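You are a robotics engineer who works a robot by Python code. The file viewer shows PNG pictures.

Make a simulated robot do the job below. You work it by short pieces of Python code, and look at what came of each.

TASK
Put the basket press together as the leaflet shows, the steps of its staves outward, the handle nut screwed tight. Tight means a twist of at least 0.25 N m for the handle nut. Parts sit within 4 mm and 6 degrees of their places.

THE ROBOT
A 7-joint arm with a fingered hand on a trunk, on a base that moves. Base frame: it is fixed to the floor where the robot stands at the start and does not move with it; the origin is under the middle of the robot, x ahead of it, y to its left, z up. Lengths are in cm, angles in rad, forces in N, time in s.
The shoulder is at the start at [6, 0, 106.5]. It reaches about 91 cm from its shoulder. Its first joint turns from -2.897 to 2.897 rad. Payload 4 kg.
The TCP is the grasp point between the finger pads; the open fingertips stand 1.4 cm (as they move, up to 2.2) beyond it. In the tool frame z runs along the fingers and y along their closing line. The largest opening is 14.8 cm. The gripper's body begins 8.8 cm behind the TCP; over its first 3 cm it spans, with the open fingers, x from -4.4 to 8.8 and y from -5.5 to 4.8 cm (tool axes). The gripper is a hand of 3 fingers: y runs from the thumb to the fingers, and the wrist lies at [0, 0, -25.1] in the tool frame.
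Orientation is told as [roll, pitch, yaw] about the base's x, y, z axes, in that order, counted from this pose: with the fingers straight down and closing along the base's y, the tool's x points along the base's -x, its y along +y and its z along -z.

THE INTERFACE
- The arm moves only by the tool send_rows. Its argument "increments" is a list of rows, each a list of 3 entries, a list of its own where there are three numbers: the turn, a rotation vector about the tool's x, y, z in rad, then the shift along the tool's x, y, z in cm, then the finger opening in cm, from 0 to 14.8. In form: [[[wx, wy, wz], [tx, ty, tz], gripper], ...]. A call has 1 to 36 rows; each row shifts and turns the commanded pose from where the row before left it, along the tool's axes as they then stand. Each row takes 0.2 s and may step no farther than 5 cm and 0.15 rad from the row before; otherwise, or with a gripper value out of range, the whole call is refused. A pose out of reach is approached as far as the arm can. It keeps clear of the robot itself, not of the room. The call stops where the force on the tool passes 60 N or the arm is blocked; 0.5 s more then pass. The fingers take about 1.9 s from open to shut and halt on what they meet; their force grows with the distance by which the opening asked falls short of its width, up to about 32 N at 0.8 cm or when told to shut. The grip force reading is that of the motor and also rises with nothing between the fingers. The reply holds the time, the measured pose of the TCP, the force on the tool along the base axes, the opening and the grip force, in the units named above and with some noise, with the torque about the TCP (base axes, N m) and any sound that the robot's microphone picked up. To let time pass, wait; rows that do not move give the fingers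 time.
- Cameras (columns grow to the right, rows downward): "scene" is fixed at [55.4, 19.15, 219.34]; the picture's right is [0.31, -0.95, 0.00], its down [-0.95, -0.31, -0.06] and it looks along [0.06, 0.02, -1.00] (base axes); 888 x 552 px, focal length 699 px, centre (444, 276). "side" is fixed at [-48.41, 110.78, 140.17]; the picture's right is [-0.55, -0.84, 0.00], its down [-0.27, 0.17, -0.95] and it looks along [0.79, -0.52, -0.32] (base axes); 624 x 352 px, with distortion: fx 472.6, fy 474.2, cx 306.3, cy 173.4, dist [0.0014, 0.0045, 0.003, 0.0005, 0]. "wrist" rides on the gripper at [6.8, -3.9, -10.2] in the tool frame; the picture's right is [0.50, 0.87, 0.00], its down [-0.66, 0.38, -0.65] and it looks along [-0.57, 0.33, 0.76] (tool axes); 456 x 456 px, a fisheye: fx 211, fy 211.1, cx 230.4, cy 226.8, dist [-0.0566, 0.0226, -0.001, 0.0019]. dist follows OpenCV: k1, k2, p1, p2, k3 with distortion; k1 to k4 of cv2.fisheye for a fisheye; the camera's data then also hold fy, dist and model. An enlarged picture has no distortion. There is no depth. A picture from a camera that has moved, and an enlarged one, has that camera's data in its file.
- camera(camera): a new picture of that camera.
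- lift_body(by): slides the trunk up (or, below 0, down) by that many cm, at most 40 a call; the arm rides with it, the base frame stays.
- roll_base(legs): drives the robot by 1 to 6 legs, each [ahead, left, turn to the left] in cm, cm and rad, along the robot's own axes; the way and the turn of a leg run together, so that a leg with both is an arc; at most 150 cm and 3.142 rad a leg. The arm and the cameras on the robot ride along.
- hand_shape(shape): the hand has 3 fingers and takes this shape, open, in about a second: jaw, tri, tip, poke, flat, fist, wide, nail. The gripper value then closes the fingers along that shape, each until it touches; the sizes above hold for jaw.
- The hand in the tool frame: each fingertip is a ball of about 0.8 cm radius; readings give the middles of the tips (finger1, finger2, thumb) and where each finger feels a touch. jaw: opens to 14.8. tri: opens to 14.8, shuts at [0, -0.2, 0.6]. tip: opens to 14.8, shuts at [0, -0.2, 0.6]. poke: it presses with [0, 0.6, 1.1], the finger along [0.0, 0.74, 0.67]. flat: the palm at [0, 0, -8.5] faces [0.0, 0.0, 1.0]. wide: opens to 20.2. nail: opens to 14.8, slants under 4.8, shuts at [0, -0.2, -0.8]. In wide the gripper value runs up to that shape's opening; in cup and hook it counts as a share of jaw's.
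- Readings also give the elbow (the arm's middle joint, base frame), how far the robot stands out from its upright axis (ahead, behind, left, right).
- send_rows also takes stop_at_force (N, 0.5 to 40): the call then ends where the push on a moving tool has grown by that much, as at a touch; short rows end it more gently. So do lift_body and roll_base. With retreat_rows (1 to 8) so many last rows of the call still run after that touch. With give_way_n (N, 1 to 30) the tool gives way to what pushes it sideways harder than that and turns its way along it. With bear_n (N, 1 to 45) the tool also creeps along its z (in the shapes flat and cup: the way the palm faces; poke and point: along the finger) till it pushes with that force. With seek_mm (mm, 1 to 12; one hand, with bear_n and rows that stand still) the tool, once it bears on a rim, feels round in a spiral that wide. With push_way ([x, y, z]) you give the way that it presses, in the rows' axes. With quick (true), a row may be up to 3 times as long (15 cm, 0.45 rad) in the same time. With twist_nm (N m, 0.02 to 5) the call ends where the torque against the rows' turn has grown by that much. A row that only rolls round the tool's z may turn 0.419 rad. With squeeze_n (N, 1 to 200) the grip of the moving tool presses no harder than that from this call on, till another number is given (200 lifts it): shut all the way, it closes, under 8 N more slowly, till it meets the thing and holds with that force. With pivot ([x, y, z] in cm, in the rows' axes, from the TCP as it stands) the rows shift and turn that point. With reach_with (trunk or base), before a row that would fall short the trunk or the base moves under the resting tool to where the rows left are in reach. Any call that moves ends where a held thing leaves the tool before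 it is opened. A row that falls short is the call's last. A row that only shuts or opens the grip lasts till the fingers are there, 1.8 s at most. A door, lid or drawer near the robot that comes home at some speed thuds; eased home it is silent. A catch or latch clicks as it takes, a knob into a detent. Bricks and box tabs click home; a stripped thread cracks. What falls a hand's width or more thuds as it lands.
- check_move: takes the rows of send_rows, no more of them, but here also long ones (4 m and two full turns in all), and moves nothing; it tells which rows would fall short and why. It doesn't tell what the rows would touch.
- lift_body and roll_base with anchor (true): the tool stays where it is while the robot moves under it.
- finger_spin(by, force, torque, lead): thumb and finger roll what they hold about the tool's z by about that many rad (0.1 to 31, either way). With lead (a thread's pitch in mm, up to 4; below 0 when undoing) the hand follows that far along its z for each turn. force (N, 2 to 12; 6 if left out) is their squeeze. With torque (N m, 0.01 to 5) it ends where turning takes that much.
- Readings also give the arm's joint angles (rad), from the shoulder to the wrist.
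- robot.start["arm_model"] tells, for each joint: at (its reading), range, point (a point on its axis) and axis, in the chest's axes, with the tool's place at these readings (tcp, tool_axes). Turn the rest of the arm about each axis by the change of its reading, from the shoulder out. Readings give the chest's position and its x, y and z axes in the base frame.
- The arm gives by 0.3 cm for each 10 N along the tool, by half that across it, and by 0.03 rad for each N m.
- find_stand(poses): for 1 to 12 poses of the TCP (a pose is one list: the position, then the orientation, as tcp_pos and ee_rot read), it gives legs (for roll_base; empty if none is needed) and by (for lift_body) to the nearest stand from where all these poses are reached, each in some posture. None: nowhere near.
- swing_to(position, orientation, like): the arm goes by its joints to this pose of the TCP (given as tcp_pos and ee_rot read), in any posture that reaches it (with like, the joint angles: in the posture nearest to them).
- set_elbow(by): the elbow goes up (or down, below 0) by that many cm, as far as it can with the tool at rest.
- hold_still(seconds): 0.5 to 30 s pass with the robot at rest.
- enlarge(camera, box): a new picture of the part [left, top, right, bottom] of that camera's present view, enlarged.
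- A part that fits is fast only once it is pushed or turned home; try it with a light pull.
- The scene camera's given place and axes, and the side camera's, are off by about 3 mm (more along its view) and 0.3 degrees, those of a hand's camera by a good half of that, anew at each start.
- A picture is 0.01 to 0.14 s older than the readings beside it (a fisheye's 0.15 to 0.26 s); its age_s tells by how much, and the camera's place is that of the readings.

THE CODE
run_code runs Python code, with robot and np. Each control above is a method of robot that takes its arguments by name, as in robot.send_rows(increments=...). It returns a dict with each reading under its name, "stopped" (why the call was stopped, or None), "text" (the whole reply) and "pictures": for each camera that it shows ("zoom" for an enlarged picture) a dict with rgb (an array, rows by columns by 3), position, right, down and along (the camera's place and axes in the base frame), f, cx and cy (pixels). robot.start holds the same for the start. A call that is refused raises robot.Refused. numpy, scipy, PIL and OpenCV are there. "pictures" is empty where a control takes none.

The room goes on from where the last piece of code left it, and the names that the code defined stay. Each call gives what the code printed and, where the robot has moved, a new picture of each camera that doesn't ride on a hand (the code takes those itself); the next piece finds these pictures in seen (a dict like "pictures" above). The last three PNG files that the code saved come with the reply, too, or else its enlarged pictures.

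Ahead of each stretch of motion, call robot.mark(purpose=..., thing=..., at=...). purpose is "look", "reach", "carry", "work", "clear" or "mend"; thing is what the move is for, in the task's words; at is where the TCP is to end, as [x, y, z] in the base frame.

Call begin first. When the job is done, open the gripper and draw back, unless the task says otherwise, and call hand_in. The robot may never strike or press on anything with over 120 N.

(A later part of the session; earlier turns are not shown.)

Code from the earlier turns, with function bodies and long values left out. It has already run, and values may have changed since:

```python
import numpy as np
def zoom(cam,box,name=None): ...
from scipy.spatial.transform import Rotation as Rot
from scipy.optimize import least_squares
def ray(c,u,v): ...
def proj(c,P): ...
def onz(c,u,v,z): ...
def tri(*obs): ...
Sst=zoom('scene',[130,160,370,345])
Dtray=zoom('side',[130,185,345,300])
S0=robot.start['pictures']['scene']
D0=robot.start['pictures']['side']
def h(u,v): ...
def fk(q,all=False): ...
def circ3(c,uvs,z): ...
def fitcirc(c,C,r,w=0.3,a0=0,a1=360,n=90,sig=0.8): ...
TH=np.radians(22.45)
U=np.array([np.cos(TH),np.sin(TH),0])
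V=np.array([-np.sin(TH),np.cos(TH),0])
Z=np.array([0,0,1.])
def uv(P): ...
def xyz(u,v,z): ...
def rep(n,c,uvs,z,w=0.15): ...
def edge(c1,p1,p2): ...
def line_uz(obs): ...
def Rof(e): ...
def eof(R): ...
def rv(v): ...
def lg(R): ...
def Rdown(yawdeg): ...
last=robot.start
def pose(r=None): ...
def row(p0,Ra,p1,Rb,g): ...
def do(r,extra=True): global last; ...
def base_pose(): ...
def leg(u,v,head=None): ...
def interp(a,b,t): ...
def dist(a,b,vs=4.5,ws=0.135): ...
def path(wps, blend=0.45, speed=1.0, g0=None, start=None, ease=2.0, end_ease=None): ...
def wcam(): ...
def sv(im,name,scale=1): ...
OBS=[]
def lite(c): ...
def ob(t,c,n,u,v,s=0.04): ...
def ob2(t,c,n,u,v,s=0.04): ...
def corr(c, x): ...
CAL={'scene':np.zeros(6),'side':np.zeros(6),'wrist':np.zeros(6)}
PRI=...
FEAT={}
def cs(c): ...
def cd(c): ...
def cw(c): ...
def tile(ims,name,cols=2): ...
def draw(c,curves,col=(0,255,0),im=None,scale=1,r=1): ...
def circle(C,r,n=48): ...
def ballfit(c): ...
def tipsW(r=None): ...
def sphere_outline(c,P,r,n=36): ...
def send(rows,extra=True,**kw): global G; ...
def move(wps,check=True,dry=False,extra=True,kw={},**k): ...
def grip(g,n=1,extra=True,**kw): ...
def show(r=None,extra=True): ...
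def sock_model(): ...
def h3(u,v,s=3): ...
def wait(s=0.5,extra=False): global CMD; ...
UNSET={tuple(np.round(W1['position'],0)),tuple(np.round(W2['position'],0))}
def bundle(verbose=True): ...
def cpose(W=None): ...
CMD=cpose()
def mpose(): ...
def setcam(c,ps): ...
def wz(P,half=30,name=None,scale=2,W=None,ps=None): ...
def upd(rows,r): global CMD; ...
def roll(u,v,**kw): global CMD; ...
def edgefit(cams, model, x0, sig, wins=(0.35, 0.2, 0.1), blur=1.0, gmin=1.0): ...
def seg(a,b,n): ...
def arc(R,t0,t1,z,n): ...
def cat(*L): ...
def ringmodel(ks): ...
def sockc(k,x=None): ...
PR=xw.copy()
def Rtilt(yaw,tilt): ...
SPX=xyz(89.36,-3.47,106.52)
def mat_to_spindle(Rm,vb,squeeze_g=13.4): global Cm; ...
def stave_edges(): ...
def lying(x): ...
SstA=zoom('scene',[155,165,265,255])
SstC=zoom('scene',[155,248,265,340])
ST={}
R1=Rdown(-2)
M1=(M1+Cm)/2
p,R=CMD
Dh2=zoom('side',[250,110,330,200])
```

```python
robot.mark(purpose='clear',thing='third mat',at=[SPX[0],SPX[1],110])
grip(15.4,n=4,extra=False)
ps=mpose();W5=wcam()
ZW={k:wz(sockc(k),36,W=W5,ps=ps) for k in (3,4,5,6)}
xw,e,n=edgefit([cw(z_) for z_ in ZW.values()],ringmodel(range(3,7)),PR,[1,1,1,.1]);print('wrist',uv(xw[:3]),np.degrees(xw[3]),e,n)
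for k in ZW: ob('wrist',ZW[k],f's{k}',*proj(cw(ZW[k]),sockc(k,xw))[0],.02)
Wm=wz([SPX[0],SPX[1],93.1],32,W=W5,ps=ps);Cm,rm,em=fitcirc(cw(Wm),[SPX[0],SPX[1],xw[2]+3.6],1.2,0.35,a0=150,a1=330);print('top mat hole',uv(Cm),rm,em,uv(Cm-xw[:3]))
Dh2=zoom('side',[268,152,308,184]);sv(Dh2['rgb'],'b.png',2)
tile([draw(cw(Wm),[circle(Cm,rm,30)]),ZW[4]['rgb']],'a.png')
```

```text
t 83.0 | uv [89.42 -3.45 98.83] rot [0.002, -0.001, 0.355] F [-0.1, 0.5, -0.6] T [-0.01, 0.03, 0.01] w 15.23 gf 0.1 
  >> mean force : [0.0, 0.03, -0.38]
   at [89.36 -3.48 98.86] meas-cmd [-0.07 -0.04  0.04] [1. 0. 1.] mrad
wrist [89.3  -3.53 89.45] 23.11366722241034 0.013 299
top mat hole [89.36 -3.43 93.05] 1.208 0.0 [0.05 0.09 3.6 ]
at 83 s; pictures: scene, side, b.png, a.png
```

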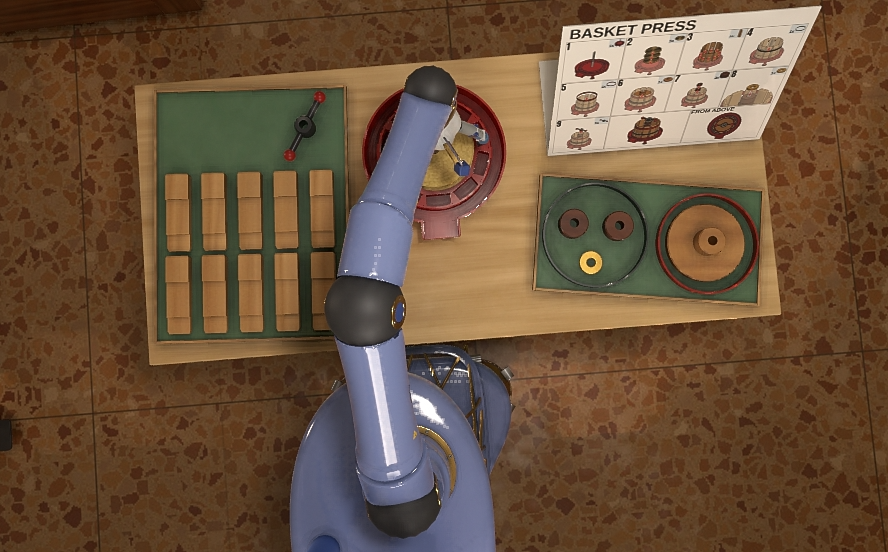

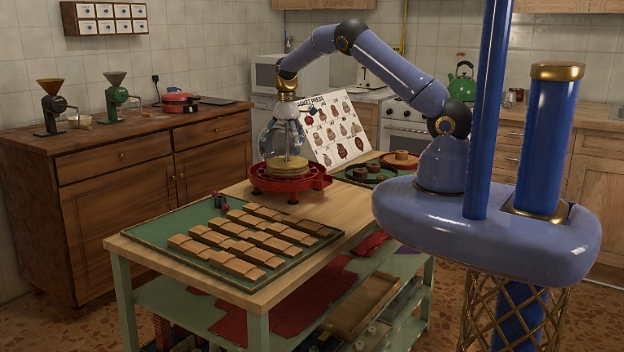

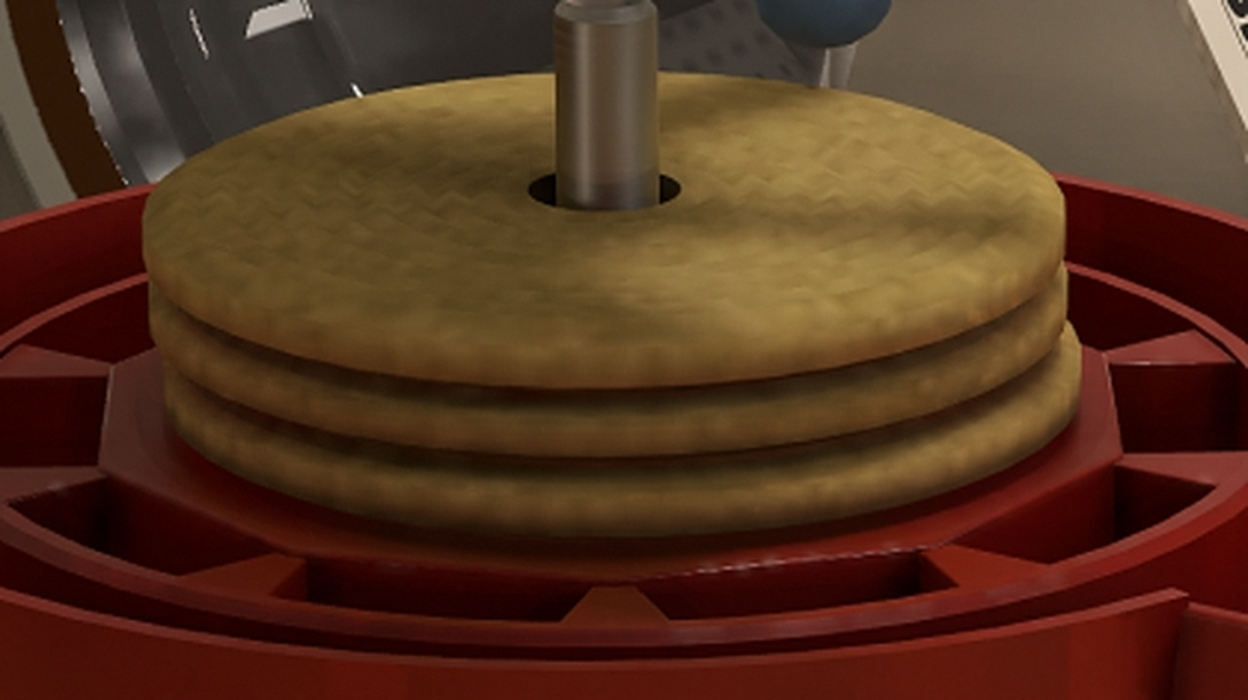

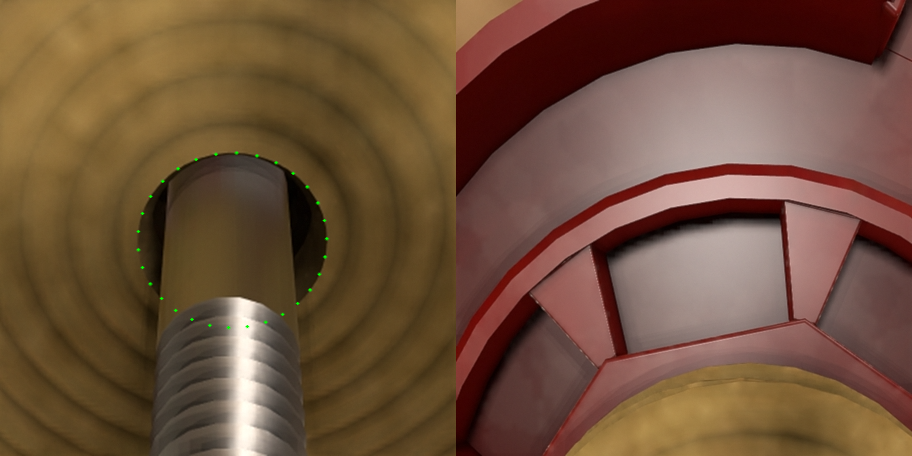

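```python
ZPRI={'mat3':(86.47,0.05)}
def bundle(verbose=True):
    names=sorted({o[2] for o in OBS});names=[n for n in names if sum(o[2]==n for o in OBS)>1]
    obs=[o for o in OBS if o[2] in names]
    P0=[tri(*[(corr(o[1],CAL[o[0]]),o[3],o[4]) for o in obs if o[2]==n])[0] for n in names]
    key=lambda c:tuple(np.round(c['position'],2))
    views=sorted({key(o[1]) for o in obs if o[0]=='wrist'})
    vs=np.array([[.12,.12,.12,.0015,.0015,.0015] if tuple(np.round(v,0)) in UNSET else [.06,.06,.06,.0009,.0009,.0009] for v in views])
    T=['scene','side','wrist'];nv=len(views)
    pre=[]
    for o in obs:
        c=o[1];A=np.array([c['right'],c['down'],c['along']],float).T;uu,_,vt=np.linalg.svd(A);A=uu@vt
        cc=dict(c);cc['right'],cc['down'],cc['along']=np.eye(3);cc['position']=np.zeros(3)
        pre.append((T.index(o[0]),views.index(key(c)) if o[0]=='wrist' else -1,names.index(o[2]),np.array(c['position'],float),A,ray(cc,o[3],o[4])[1],o[5]))
    ti,vi,ni,po,AA,dd,sg=[np.array(a) for a in zip(*pre)]
    def res(x,raw=False):
        cal=x[:18].reshape(3,6);vw=np.vstack([x[18:18+6*nv].reshape(nv,6),np.zeros(6)]);P=x[18+6*nv:].reshape(-1,3)
        xx=cal[ti]+vw[vi];o=po+np.einsum('nij,nj->ni',AA,xx[:,:3]);d=np.einsum('nij,nj->ni',AA,Rot.from_rotvec(xx[:,3:]).apply(dd))
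        e=np.cross(P[ni]-o,d)
        if raw: return np.linalg.norm(e,axis=1)
        return np.r_[(e/sg[:,None]).ravel(),np.concatenate([cal[i]/PRI[t] for i,t in enumerate(T)]),(vw[:-1]/vs).ravel(),[(P[names.index(n),2]-z_)/s_ for n,(z_,s_) in ZPRI.items()]]
    s=least_squares(res,np.r_[np.concatenate([CAL[t] for t in T]),np.zeros(6*nv),np.ravel(P0)],loss='soft_l1',f_scale=2.5,x_scale='jac')
    sd=np.sqrt(np.diag(np.linalg.inv(s.jac.T@s.jac)))
    for i,t in enumerate(T): CAL[t]=s.x[6*i:6*i+6];print(t,CAL[t][:3],np.degrees(CAL[t][3:]),'+-',sd[6*i:6*i+3],np.degrees(sd[6*i+3:6*i+6]))
    e=res(s.x,True)
    for i,n in enumerate(names):
        FEAT[n]=s.x[18+6*nv+3*i:21+6*nv+3*i]
        if verbose is True or (verbose and n in verbose): print(n,uv(FEAT[n]),'+-',sd[18+6*nv+3*i:21+6*nv+3*i],e[ni==i])
    print('rms',np.sqrt((e**2).mean()).round(3),'max',e.max().round(3))
def refit_press():
    global PR,SPX
    ks=[k for k in range(10) if f's{k}' in FEAT]
    s=least_squares(lambda x:np.concatenate([sockc(k,x)-FEAT[f's{k}'] for k in ks]),PR);PR=s.x;SPX=np.r_[PR[:2],FEAT['sp'][2]]
    print('press',uv(PR[:3]),np.degrees(PR[3]).round(2),np.abs(s.fun).max().round(3),'spindle',uv(FEAT['sp']))
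bundle(['mat3','sp','F5s1topL','s4']);refit_press()
LF=[tri((cs(S0),*a),(cd(D0),*b))[0] for a,b in [((549,155),(327,171)),((763,139),(371.5,150.5)),((822,6),(345,89.5)),((562,26),(291.5,102))]];print([uv(p) for p in LF])
def refit_staves(keys,cams):
    for n_ in keys:
        x0=ST[n_].copy();x0[2]=82.87
        x,e,n=edgefit([cs(s) for s in cams],lying,x0,[1,1,.001,.1],wins=(.25,.15,.08));ST[n_]=x
        print(n_,uv(x[:3]),round(np.degrees(x[3]-TH),2),e,n)
refit_staves(list(ST),[Sst,SstA,SstC])
print('table top', uv(tri((cs(Sst),164.5,548),(cd(Dtray),354,314))[0]), uv(onz(cd(Dtray),354,326,82.5)),uv(onz(cd(Dtray),354,326,82.3)))
```

```text
scene [-0.14  0.07  0.23] [-0.11 -0.16 -0.11] +- [0.24 0.25 0.25] [0.12 0.11 0.08]
side [-0.    0.   -0.48] [ 0.04  0.17 -0.03] +- [0.22 0.26 0.31] [0.1  0.09 0.12]
wrist [-0.02 -0.08 -0.06] [-0.14  0.07 -0.02] +- [0.16 0.14 0.15] [0.1  0.1  0.11]
F5s1topL [69.23 49.98 84.88] +- [0.18 0.18 0.11] [0.01 0.01]
mat3 [98.17 38.43 86.48] +- [0.17 0.18 0.05] [0.01 0.02 0.01 0.  ]
s4 [82.09 -8.91 89.32] +- [0.18 0.17 0.23] [0. 0. 0.]
sp [ 89.43  -3.54 106.4 ] +- [0.17 0.17 0.11] [0.02 0.09 0.02]
rms 0.022 max 0.086
press [89.39 -3.49 89.34] 23.06 0.039 spindle [ 89.43  -3.54 106.4 ]
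[array([ 87.94, -26.21,  83.61]), array([ 89.15, -68.88,  81.59]), array([103.93, -68.1 , 108.26]), array([103.62, -25.72, 108.71])]
B5 [90.   46.81 82.87] 177.14 0.004 88
B4 [89.65 39.8  82.87] 177.13 0.001 88
B3 [89.31 32.79 82.87] 177.19 0.002 88
B2 [88.96 25.79 82.87] 177.2 0.002 64
B1 [88.61 18.78 82.87] 177.15 0.001 44
F5 [73.99 47.62 82.87] 177.14 0.001 88
F4 [73.64 40.62 82.87] 177.19 0.005 88
F3 [73.29 33.6  82.87] 177.14 0.002 88
F2 [72.94 26.59 82.87] 177.18 0.001 64
F1 [72.6  19.59 82.87] 177.18 0.002 44
table top [57.59 53.09 83.2 ] [57.29 53.52 82.5 ] [57.5  53.28 82.3 ]
at 83 s; pictures: none, as the robot has not moved
```

```python
ZT=82.5;ZF=82.87
def az(deg): a=TH+np.radians(deg);return np.array([np.cos(a),np.sin(a),0])
def mul(A,B): return (A[0]+A[1]@B[0],A[1]@B[1])
def inv(A): return (-A[1].T@A[0],A[1].T)
def Slie(n): x=ST[n];return (x[:3].copy(),rv(Z*x[3]))
def Sup(o,n): return (np.array(o,float),np.c_[Z,np.cross(n,Z),n])
def sockn(k): a=PR[3]-k*np.pi/5;return np.array([np.cos(a),np.sin(a),0])
def Ssock(k): return Sup(PR[:3]+8.07*sockn(k)-1.8*Z,sockn(k))
SinT_side=(np.array([-7.7,-1.05,1.27]),np.diag([1.,-1,-1]))     # stave in the tool, side grip
def tool_for(S,SinT): return mul(S,inv(SinT))
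def SinT_top(lone,tilt=0,off=0.44,depth=1.4):
    # lone: azimuth in the tool (deg) of the finger on the step side
    n=np.array([np.cos(np.radians(lone)),np.sin(np.radians(lone)),0]);x=np.array([0,0,-1.]);y=np.cross(n,x)
    Rr=rv(y*np.radians(tilt));n=Rr@n;x=Rr@x
    return (n*(off-0.58)-x*(15-depth),np.c_[x,y,n])
def chain(poses,g=7.6):
    rows=[];a=CMD
    for b in poses: rows.append(row(a[0],a[1],b[0],b[1],g));a=b
    return robot.check_move(increments=rows)['text']
def up(T,dz,d=0): return (T[0]+dz*Z+d,T[1])
STAGE={'A':Sup(xyz(63.5,-14,ZT),az(90)),'B':Sup(xyz(63.5,6,ZT),az(-90))}
LONE={'A':30,'B':-90}
for tl in (5,-5): print(tl,uv(tool_for(Ssock(0),SinT_top(30,tl))[1][:,2]))
for k,sg,tl in [(0,'A',5),(1,'B',3),(9,'A',0)]:
    pk=tool_for(Slie('F1'),SinT_side);st=tool_for(STAGE[sg],SinT_side);tp=tool_for(STAGE[sg],SinT_top(LONE[sg],tl));ins=tool_for(Ssock(k),SinT_top(LONE[sg],tl))
    mid=interp((*up(tp,8),0),(*up(ins,7,-4*sockn(k)),0),0.5)[:2]
    print(k,uv(st[0]),uv(tp[0]),uv(ins[0]),chain([up(CMD,11),up(pk,4),pk,up(pk,5),up(st,5),st,up(st,1,-3*st[1][:,2]),up(tp,4),tp,up(tp,8),mid,up(ins,7,-4*sockn(k)),up(ins,2.5),ins]))
```

```text
5 [-0.09 -0.   -1.  ]
-5 [ 0.09  0.   -1.  ]
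0 [ 62.45 -12.73  90.2 ] [ 63.5  -13.86  96.1 ] [ 97.6   -3.4  101.14] would fall short: row 13, 14 (row 13: the arm is stretched; short by 5.7 cm and 0.0 rad; no clear posture reaches the last pose from here; it does with the base 10.0 cm ahead and 0.0 to the left; it does with the tool turned by [0.419, -0.314, -0.017] rad about the base axes; with reach_with the robot looks for a place from which the rows are in reach)
fingertips at the last pose, as now bent (base frame): [[99.3, 37.6, 99.9], [90.5, 25.7, 101.0], [84.8, 39.3, 101.0]]
1 [64.55  4.73 90.2 ] [63.5   5.86 96.1 ] [ 96.09  -8.24 101.14] would fall short: row 13, 14 (row 13: the arm is stretched; short by 1.8 cm and 0.0 rad; no clear posture reaches the last pose from here; it does with the base 10.0 cm ahead and 0.0 to the left; it does with the tool turned by [-0.052, -0.262, 0.0] rad about the base axes; with reach_with the robot looks for a place from which the rows are in reach)
fingertips at the last pose, as now bent (base frame): [[86.2, 22.9, 100.9], [89.5, 37.3, 100.9], [100.3, 27.3, 100.2]]
9 [ 62.45 -12.73  90.2 ] [ 63.5  -13.86  96.1 ] [ 95.98   1.41 101.14] every row is in reach
fingertips at the last pose, as now bent (base frame): [[92.6, 45.4, 100.6], [92.4, 30.6, 100.6], [79.7, 38.2, 100.7]]
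at 83 s; pictures: scene, side
```

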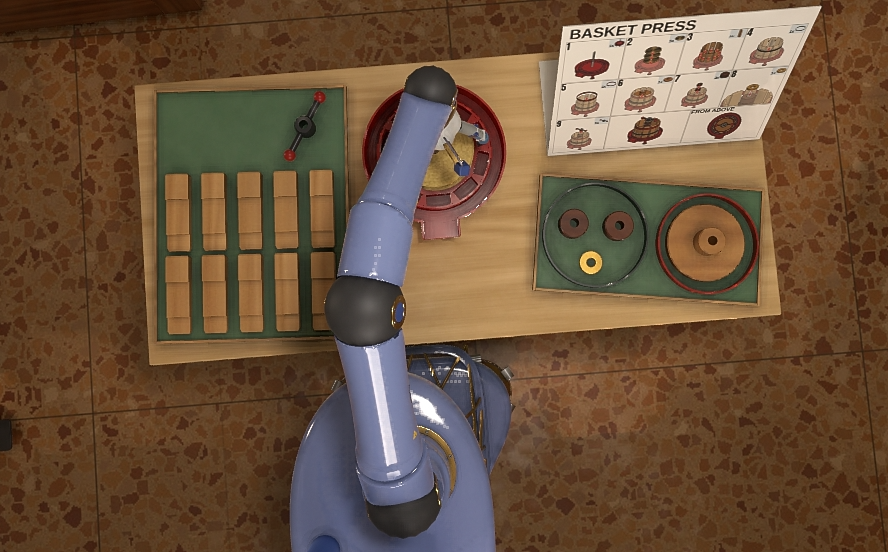

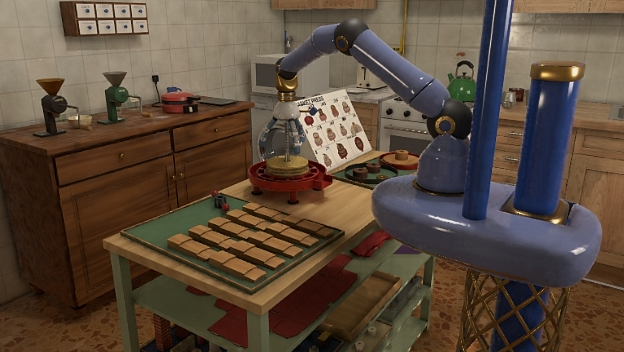

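```python
def SinT_top(lone,tilt=0,off=0.44,depth=1.4):
    n=np.array([np.cos(np.radians(lone)),np.sin(np.radians(lone)),0]);x=np.array([0,0,-1.]);y=np.cross(n,x)
    Rr=rv(-y*np.radians(tilt));n=Rr@n;x=Rr@x
    return (n*(off-0.58)-x*(15-depth),np.c_[x,y,n])
for k,sg,tl in [(0,'A',6),(1,'B',4),(9,'A',0),(2,'B',0),(8,'A',0),(4,'B',0),(6,'A',0)]:
    pk=tool_for(Slie('F1'),SinT_side);st=tool_for(STAGE[sg],SinT_side);tp=tool_for(STAGE[sg],SinT_top(LONE[sg],tl));ins=tool_for(Ssock(k),SinT_top(LONE[sg],tl))
    mid=interp((*up(tp,8),0),(*up(ins,7,-4*sockn(k)),0),0.5)[:2]
    print(k,chain([up(CMD,11),up(pk,4),pk,up(pk,5),up(st,5),st,up(st,1,-3*st[1][:,2]),up(tp,4),tp,up(tp,8),mid,up(ins,7,-3*sockn(k)),up(ins,3),ins]).split('\n')[0])
for k,sg in [(3,'B'),(7,'A'),(5,'B'),(5,'A'),(4,'B'),(6,'A')]:
    pk=tool_for(Slie('F4'),SinT_side);st=tool_for(STAGE[sg],SinT_side);ins=tool_for(Ssock(k),SinT_side)
    print('direct',k,sg,uv(ins[0]),chain([up(CMD,11),up(pk,4),pk,up(pk,5),up(st,10),up(ins,3.5,4*sockn(k)),up(ins,3),ins,up(ins,0,3*sockn(k))]).split('\n')[0])
for n_ in ('B5','F5'): print(n_,chain([up(CMD,11),up(tool_for(Slie(n_),SinT_side),5),tool_for(Slie(n_),SinT_side)]).split('\n')[0])
```

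```text
0 every row is in reach
1 every row is in reach
9 every row is in reach
2 every row is in reach
8 every row is in reach
4 every row is in reach
6 every row is in reach
direct 3 B [ 87.61 -12.71  95.24] would fall short: row 9 (row 9: the arm is stretched; short by 1.6 cm and 0.0 rad; the last pose is in reach with the trunk moved by -5.0 cm; with reach_with the robot looks for a place from which the rows are in reach)
direct 7 A [85.42  5.03 95.24] every row is in reach
direct 5 B [80.07 -4.64 95.24] every row is in reach
direct 5 A [80.07 -4.64 95.24] would fall short: row 6, 7 (row 6: joint 4 at its end (1 is at the shoulder); short by 9.0 cm and 0.908 rad; another posture of the arm reaches the last pose; with reach_with the robot looks for a place from which the rows are in reach)
direct 4 B [82.52 -9.9  95.24] every row is in reach
direct 6 A [81.17  1.07 95.24] every row is in reach
B5 every row is in reach
F5 every row is in reach
at 83 s; pictures: scene, side
```

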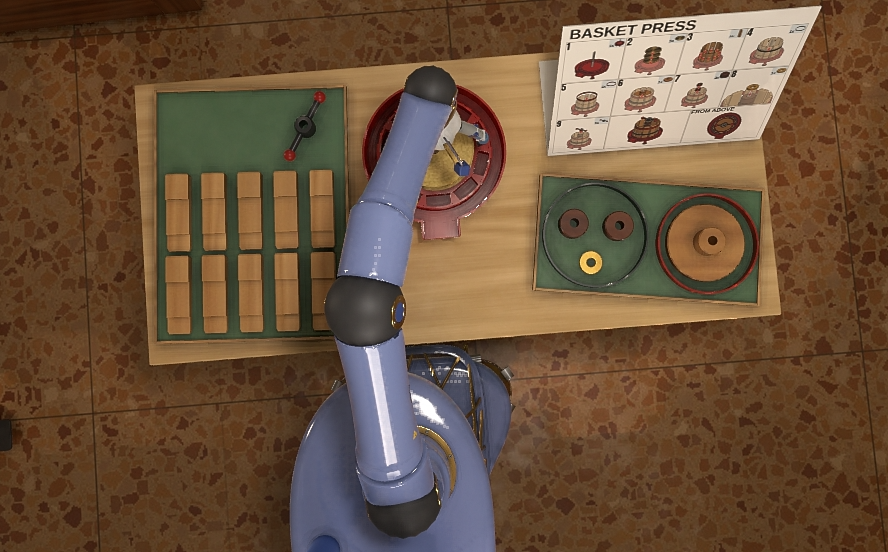

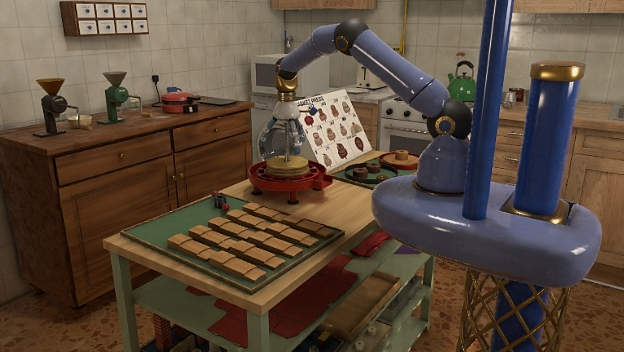

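```python
def hand_spheres(g):
    rho=g/2+0.8;S=[]
    for a in (30,150,-90):
        d=np.array([np.cos(np.radians(a)),np.sin(np.radians(a)),0])
        J=[(rho+0.25,0.3,1.0),(rho+0.3+max(0,7-rho)*0.15,-1.4,1.1),(min(rho+1.2,3.9+0.45*rho),-4.3,1.2),(3.6,-8.6,1.1)]
        for i in range(3):
            for t in (0,.5): r_,z_,s_=np.array(J[i])*(1-t)+np.array(J[i+1])*t;S.append([*(d*r_+[0,0,z_]),s_])
        S.append([*(d*2.8+[0,0,-11.2]),2.6])
    S+=[[0,0,-11.5,3.0],[0,0,-14,3.8],[0,0,-18,3.4],[0,0,-21.5,3.6],[0,0,-25.1,4.2],[7.3,-4.2,-10.9,1.9],[5.3,-3.1,-11.3,1.0],[6.5,-3.8,-13.3,1.0]]
    return np.array(S)
STP=np.array([[x,y,z] for x,zt in ((0,2),(2.4,2),(4.8,2),(8,1.55),(11.7,1.55),(15,1.15)) for y in (-2.2,0,2.2) for z in (0,zt)],float)
def sd_box(P,T,lo,hi):
    q=(P-T[0])@T[1];c=(np.array(lo)+hi)/2;e=(np.array(hi)-lo)/2;d=np.abs(q-c)-e
    return np.linalg.norm(np.maximum(d,0),axis=1)+np.minimum(d.max(1),0)
def sd_cyl(P,c,r,z0,z1):
    d=np.c_[np.hypot(P[:,0]-c[0],P[:,1]-c[1])-r,np.abs(P[:,2]-(z0+z1)/2)-(z1-z0)/2]
    return np.linalg.norm(np.maximum(d,0),axis=1)+np.minimum(d.max(1),0)
def sd_stave(P,T): return np.min([sd_box(P,T,[0,-2.2,0],[4.8,2.2,2.1]),sd_box(P,T,[4.8,-2.2,0],[11.7,2.2,1.7]),sd_box(P,T,[11.7,-2.2,0],[15,2.2,1.3])],0)
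TF=(np.zeros(3),np.c_[U,V,Z])
LYING=set(ST);PLACED=set();STANDING={}
lf=np.array([0.5,0,0.866]);TLF=(xyz(88,-26,82.5),np.c_[U*lf[0]+Z*lf[2],V,-U*lf[2]+Z*lf[0]])
EXTRA={'blackhoop':lambda P:sd_cyl(P,xyz(71.6,-33.4,0),10.3,82,84.9),'blocks':lambda P:np.minimum(sd_cyl(P,FEAT['b1'],2.9,82,85.7),sd_cyl(P,FEAT['b2'],2.9,82,85.7)),
 'redhoop':lambda P:sd_cyl(P,FEAT['hub'],9.9,82,84.9),'hub':lambda P:sd_cyl(P,FEAT['hub'],2.7,82,87.9),'nut':lambda P:sd_box(P,(FEAT['nut'],rv(Z*np.radians(-8.5))),[-7.8,-2,-4],[7.8,2,0])}
def obstacles():
    O={'table':lambda P:P[:,2]-ZT,'trayL':lambda P:sd_box(P,TF,[55.5,13,80],[107,53.5,ZF]),'trayR':lambda P:sd_box(P,TF,[57,-68,80],[84,-21,83.3]),
       'base':lambda P:sd_cyl(P,PR,13.4,82,90.0),'spout':lambda P:sd_box(P,TF,[72.3,-7.5,82],[78,0.3,89.7]),'mats':lambda P:sd_cyl(P,PR,7.4,89,93.0),'spindle':lambda P:sd_cyl(P,PR,0.8,89,106.45),
       'leaflet':lambda P:sd_box(P,TLF,[0,-43,-14],[31,0.5,0.4])}
    for n_ in LYING: O[n_]=lambda P,n_=n_:sd_stave(P,Slie(n_))
    for k in PLACED: O[f'stave{k}']=lambda P,k=k:sd_stave(P,Ssock(k))
    for n_,T in STANDING.items(): O[n_]=lambda P,T=T:sd_stave(P,T)
    O.update(EXTRA);return O
def clearance(P,held=None,skip=(),lim=1.6,heldpts=None):
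    O=obstacles();out={};Q=[]
    for a,b in zip(P,P[1:]): Q+=[interp(a,b,t) for t in (0.25,.5,.75,1)]
    for i,(p,R,g) in enumerate(Q):
        H=hand_spheres(g);C=p+H[:,:3]@R.T
        sets=[('hand',C,H[:,3])]
        if held is not None: T=mul((p,R),held);pts_=STP if heldpts is None else heldpts;sets.append(('held',T[0]+pts_@T[1].T,0))
        for nm,f in O.items():
            if nm in skip: continue
            for w,C_,r_ in sets:
                d=(f(C_)-r_).min()
                if d<lim and d<out.get((w,nm),(9,))[0]: out[(w,nm)]=(round(float(d),2),round((i+1)/len(Q),2))
    return out
def go(wps,held=None,skip=(),minc=0.5,dry=False,heldpts=None,**k):
    kk={a:b for a,b in k.items() if a in ('blend','speed','ease','end_ease')}
    rows,P=path(wps,start=CMD,**kk);c=clearance(P,held,skip,heldpts=heldpts)
    print(len(rows),'rows; near:',c)
    if any(d<minc for d,_ in c.values()) and not dry: raise RuntimeError('clearance')
    return move(wps,dry=dry,**k)
def wp(T,g,b=None): return (T[0],T[1],g) if b is None else (T[0],T[1],g,b)
pk=tool_for(Slie('F1'),SinT_side)
robot.mark(purpose='reach',thing='stave 1',at=pk[0].tolist())
go([wp(up(CMD,13),13,0.35),wp(up(pk,14),8),wp(up(pk,3.6),7.6)],skip=('spindle',),speed=0.9)
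wait(0.5)
W5=wcam();sv(W5['rgb'],'a.png',1.5)
T=tipsW();Dh=zoom('side',[290,170,360,250]);p,R=mpose();H=hand_spheres(7.6)
sv(draw(cd(Dh),[sphere_outline(cd(Dh),p+R@s[:3],s[3],16) for s in H],scale=2),'b.png')
```

```text
16 rows; near: {}
t 86.6 | uv [65.07 21.02 87.71] rot [-0.001, 0.002, 0.343] F [0.3, 0.3, -0.4] T [0.02, 0.01, -0.02] w 7.63 gf 0.1 
  tips [[3.96, 2.24, 0.53], [-3.88, 2.31, 0.72], [0.01, -4.7, 0.55]] q [-0.724, 0.583, -0.298, 2.204, 0.419, 0.41, -1.443] chest [ 26.82   4.83 114.93] head -0.2
   at [65.09 20.99 87.76] meas-cmd [ 0.14 -0.02  0.02] [-1.  2.  1.] mrad
t 87.1 | uv [65.05 21.03 87.72] rot [0.001, 0.001, 0.343] F [-0.4, -0.3, -0.7] T [-0.02, 0.01, -0.01] w 7.64 gf 0.0 
  >> mean force : [0.29, 0.17, 0.27]
at 87 s; pictures: scene, side, a.png, b.png
```

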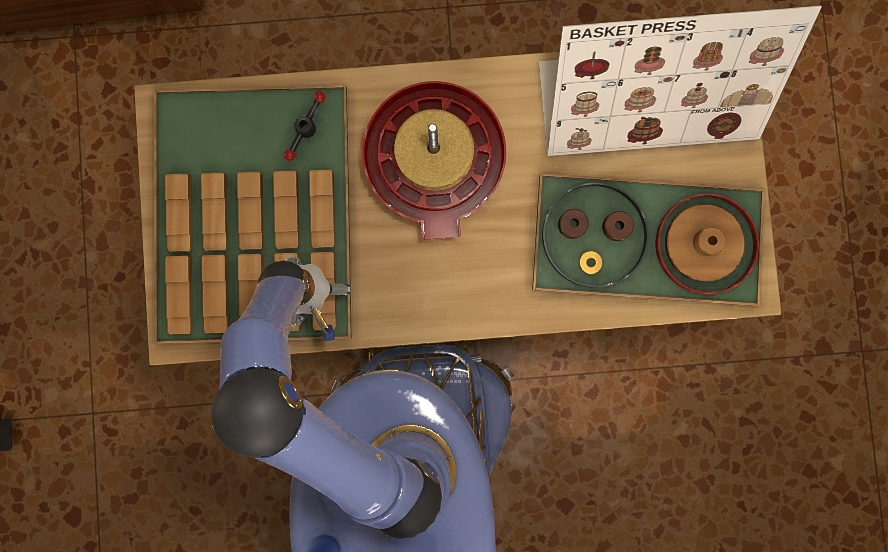

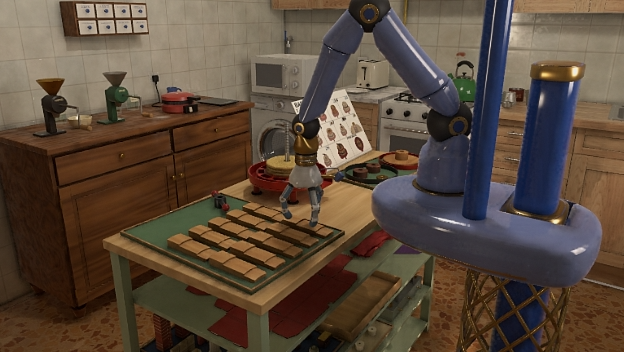

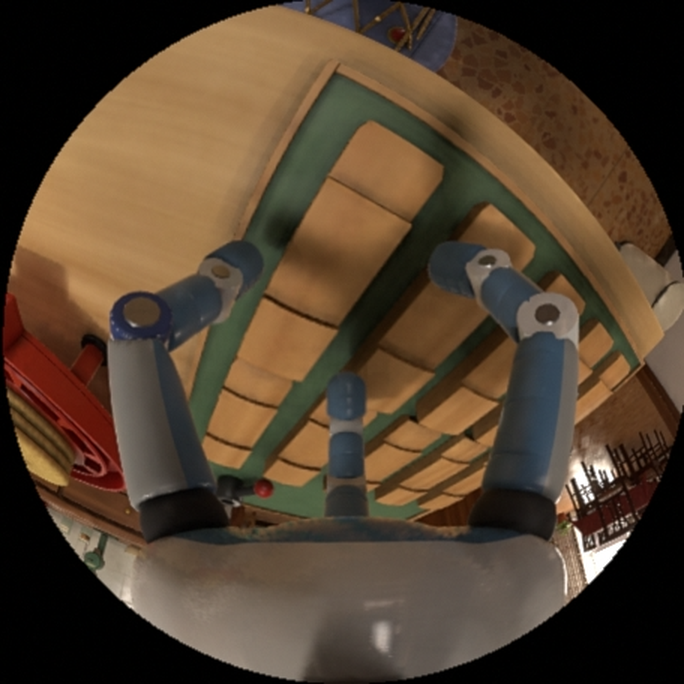

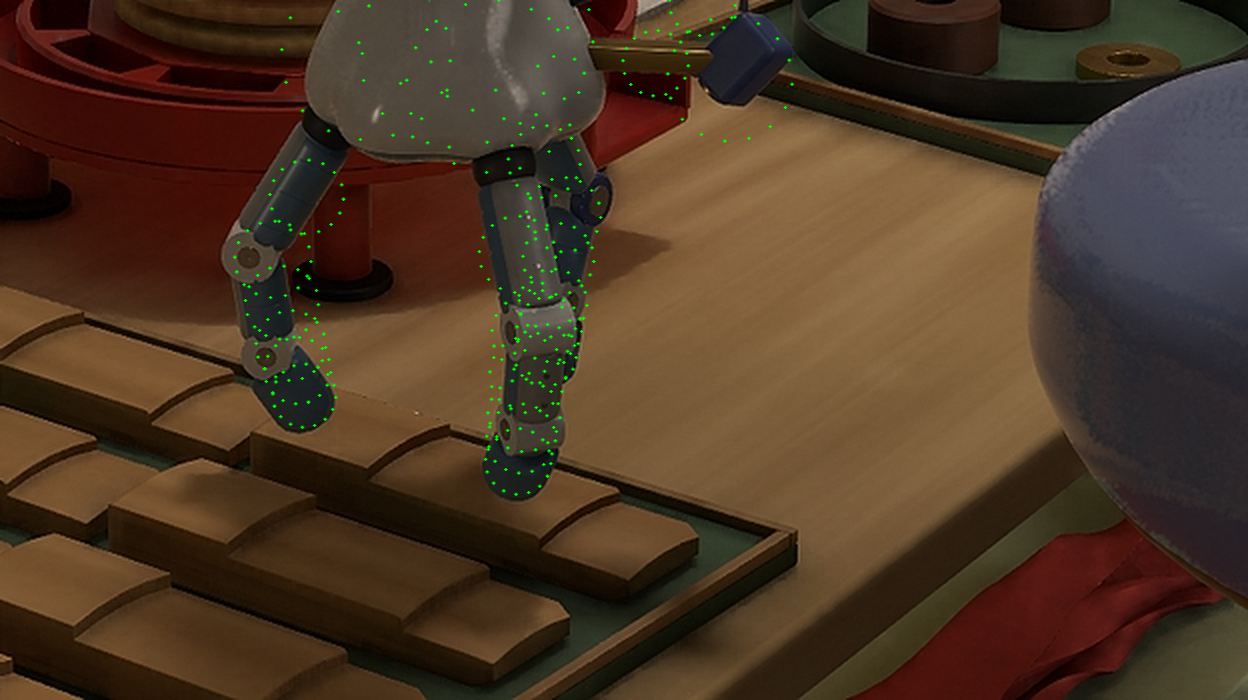

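```python
def hand_spheres(g):
    rho=g/2+0.8;S=[]
    for a in (30,150,-90):
        d=np.array([np.cos(np.radians(a)),np.sin(np.radians(a)),0])
        J=[(rho+0.15,0.45,0.9),(rho+np.interp(rho,[1,4.6,8.3],[1.9,1.3,0.2]),-1.2,1.05),(np.interp(rho,[1,4.6,8.3,10.9],[5.7,6.6,7.2,7.8]),-4.3,1.15),(3.8,-8.6,1.1)]
        for i in range(3):
            for t in (0,.5): r_,z_,s_=np.array(J[i])*(1-t)+np.array(J[i+1])*t;S.append([*(d*r_+[0,0,z_]),s_])
        S.append([*(d*2.6+[0,0,-11.0]),2.4])
    S+=[[0,0,-11.5,3.0],[0,0,-14,3.6],[0,0,-18,3.4],[0,0,-21.5,3.6],[0,0,-25.1,4.2],[7.6,-4.4,-11.3,1.7],[5.3,-3.1,-11.5,0.8],[6.5,-3.8,-13.3,1.0]]
    return np.array(S)
ps=mpose();S=Slie('F1')
def sp(S,x,y=0,z=1.4): return S[0]+S[1]@np.array([x,y,z])
Zs=[wz(sp(S,12.6),58,W=W5,ps=ps),wz(sp(S,3.5),50,W=W5,ps=ps)]
x,e,n=edgefit([cw(z_) for z_ in Zs],lying,ST['F1'],[1,1,.001,.1],wins=(.25,.15,.08));print(uv(x[:3]),np.degrees(x[3]-TH),e,n,uv(ST['F1'][:3]))
tile([draw(cw(z_),[lying(x)[0],x[:3]+np.array([[15,1.9,1.0],[15,-1.9,1.0],[15,0,1.25],[14.4,2.2,1],[14.4,-2.2,1],[0,1.9,1.9],[0,-1.9,1.9]])@rv(Z*x[3]).T],scale=1.7) for z_ in Zs],'a.png')
```

```text
[72.51 19.55 82.87] 177.1904197180641 0.016 43 [72.6  19.59 82.87]
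at 87 s; pictures: a.png
```

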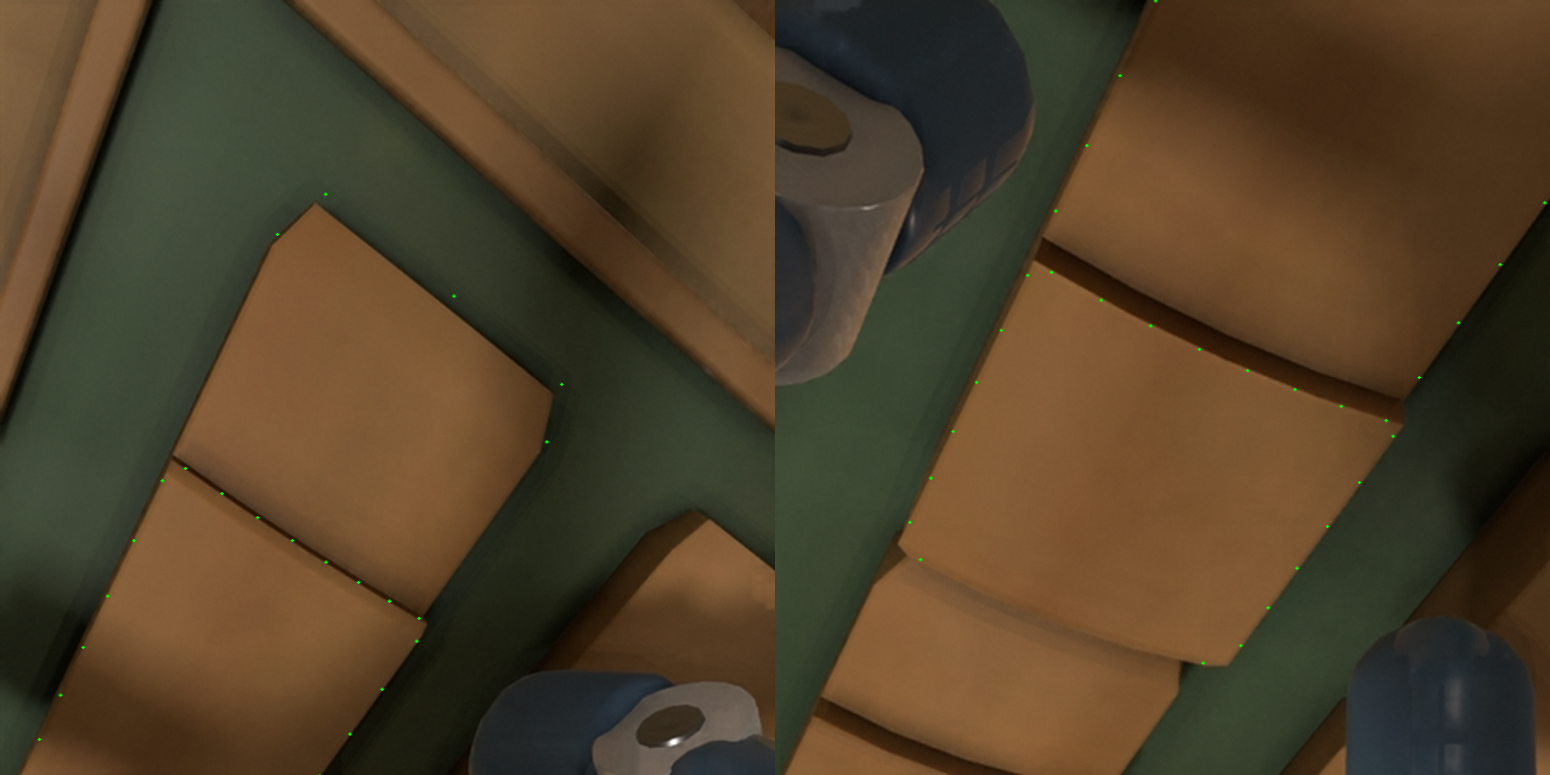

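```python
def stave_edges():
    L=[]
    for s in (1,-1): L+=[seg([0.7,2.2*s,1.9],[4.8,2.2*s,1.9],6),seg([5.4,2.2*s,1.47],[11.6,2.2*s,1.47],8)]
    y=np.linspace(-2,2,8)
    for x_,R_,zc in ((5.0,10.2,2.15),(11.88,9.8,1.7)):
        L.append((np.c_[0*y+x_,y,zc-R_+np.sqrt(R_**2-y*y)],np.tile([0,1.,0],(8,1))))
    return cat(*L)
SE=stave_edges()
for n_ in ST: ST[n_][:3]-=0.2*rv(Z*ST[n_][3])[:,0]
ST['F1'][:2]+=0.6*(x[:2]-0.2*rv(Z*x[3])[:2,0]-ST['F1'][:2])
SinT_side=(np.array([-7.9,-1.0,1.3]),np.diag([1.,-1,-1]))
pk=tool_for(Slie('F1'),SinT_side)
move([wp(up(pk,2.2),7.1),wp(up(pk,-0.3),7.1)],speed=0.3,kw=dict(stop_at_force=2.5))
print(uv(pk[0]),uv(CMD[0]))
W5=wcam();sv(W5['rgb'],'a.png',1.5)
```

```text
t 89.4 | uv [64.96 20.79 84.3 ] rot [0.003, 0.002, 0.343] F [0.4, 0.4, -0.1] T [0.02, 0.01, -0.01] w 7.14 gf 0.0 | STOP: stopped in row 5: the force on the tool changed by as much as was asked; the commanded pose now lies on the row's line, as far along as the tool got
  tips [[3.82, 2.19, 0.63], [-3.82, 2.19, 0.61], [-0.04, -4.35, 0.63]] q [-0.654, 0.67, -0.218, 2.199, 0.456, 0.314, -1.48] chest [ 26.81   4.83 114.92] head -0.2
[64.9  20.94 84.17] [65.01 20.76 84.32]
at 89 s; pictures: scene, side, a.png
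```

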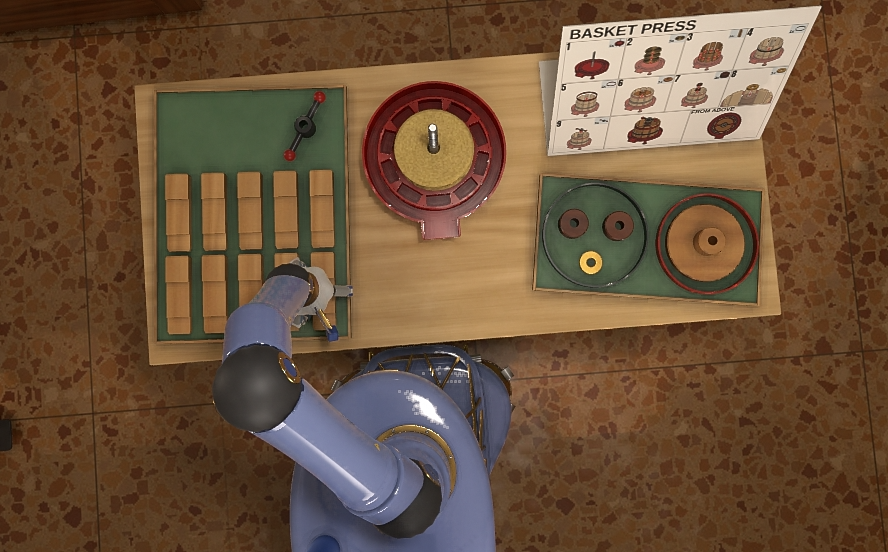

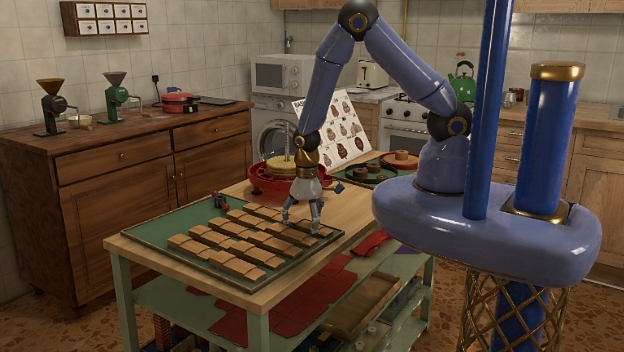

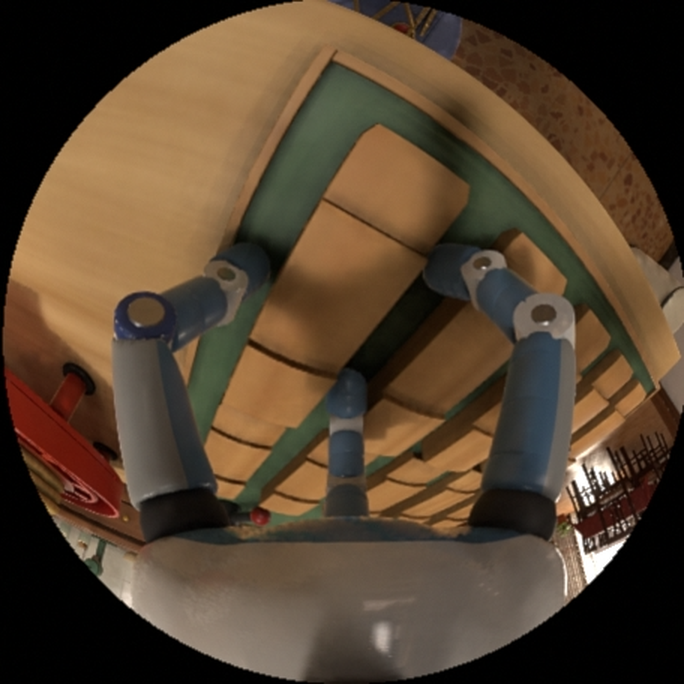

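```python
grip(5.0,n=2,squeeze_n=14)
st=tool_for(STAGE['A'],SinT_side)
robot.mark(purpose='carry',thing='stave 1',at=st[0].tolist())
move([wp(up(CMD,3.5),5.0)],speed=0.4)
wait(0.5)
def stave_in(cams,S0,edges=None,sig=(.5,.5,.5,.05,.05,.05),wins=(.3,.18,.1)):
    E=edges or SE
    def m(x):
        R=S0[1]@rv(x[3:]);c=S0[0]+S0[1]@(x[:3]+[7.5,0,1]);return (E[0]-[7.5,0,1])@R.T+c,E[1]@R.T
    x,e,n=edgefit(cams,m,np.zeros(6),sig,wins=wins)
    R=S0[1]@rv(x[3:]);S=(S0[0]+S0[1]@(x[:3]+[7.5,0,1])-R@[7.5,0,1],R)
    print('   stave fit: shift',x[:3],'turn deg',np.degrees(x[3:]),'res',e,n);return S
def spts(S,E=None): E=E or SE;return E[0]@S[1].T+S[0]
ps=mpose();W5=wcam();S=mul(ps,SinT_side)
Zs=[wz(sp(S,12.0),62,W=W5,ps=ps),wz(sp(S,3.5),55,W=W5,ps=ps)]
S=stave_in([cw(z_) for z_ in Zs],S);H=mul(inv(ps),S);print(H[0],np.degrees(lg(SinT_side[1].T@H[1])))
tile([draw(cw(z_),[spts(S)],scale=1.5) for z_ in Zs],'a.png')
```

```text
t 90.7 | uv [64.98 20.83 84.3 ] rot [0.001, 0.002, 0.343] F [-0.2, 0.8, 0.5] T [-0.06, 0.0, -0.02] w 5.19 gf 11.1 
  tips [[1.89, 1.53, 0.36], [-1.99, 1.58, 0.3], [0.01, -3.7, 0.6]] q [-0.656, 0.672, -0.22, 2.197, 0.454, 0.316, -1.478] chest [ 26.8    4.84 114.93] head -0.2
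  >> mean force : [-0.04, 0.2, 0.28]
  >> touch : [[1.86, 1.13, 0.36], [-2.01, 1.15, 0.3], [0.03, -3.38, 0.59]]
   at [65.02 20.8  84.32] meas-cmd [ 0.01  0.04 -0.  ] [-1.  0.  0.] mrad
t 91.8 | uv [64.95 20.96 87.74] rot [0.003, 0.002, 0.343] F [0.4, 0.2, -0.9] T [-0.01, 0.03, 0.02] w 5.4 gf 14.1 
  tips [[2.42, 1.41, 0.41], [-2.4, 1.46, 0.4], [-0.02, -3.8, 0.57]] q [-0.712, 0.574, -0.283, 2.213, 0.403, 0.401, -1.426] chest [ 26.81   4.83 114.93] head -0.2
  >> touch : [[2.42, 1.02, 0.5], [-2.4, 1.01, 0.48], [-0.01, -3.47, 0.56]]
   at [64.94 20.96 87.79] meas-cmd [-0.07  0.18 -0.03] [ 1. -0. -1.] mrad
t 92.3 | uv [64.95 20.97 87.71] rot [0.003, 0.002, 0.343] F [0.0, -0.2, -1.1] T [0.06, 0.01, 0.01] w 5.36 gf 14.1 
  >> mean force : [-0.05, 0.11, -1.02]
  >> touch : [[2.44, 1.0, 0.41], [-2.44, 1.03, 0.39], [-0.04, -3.45, 0.65]]
   stave fit: shift [ 0.11  0.24 -0.19] turn deg [-1.97 -1.21  0.28] res 0.015 42
[-7.77 -1.17  1.64] [-1.97 -1.21  0.28]
at 92 s; pictures: scene, side, a.png
```

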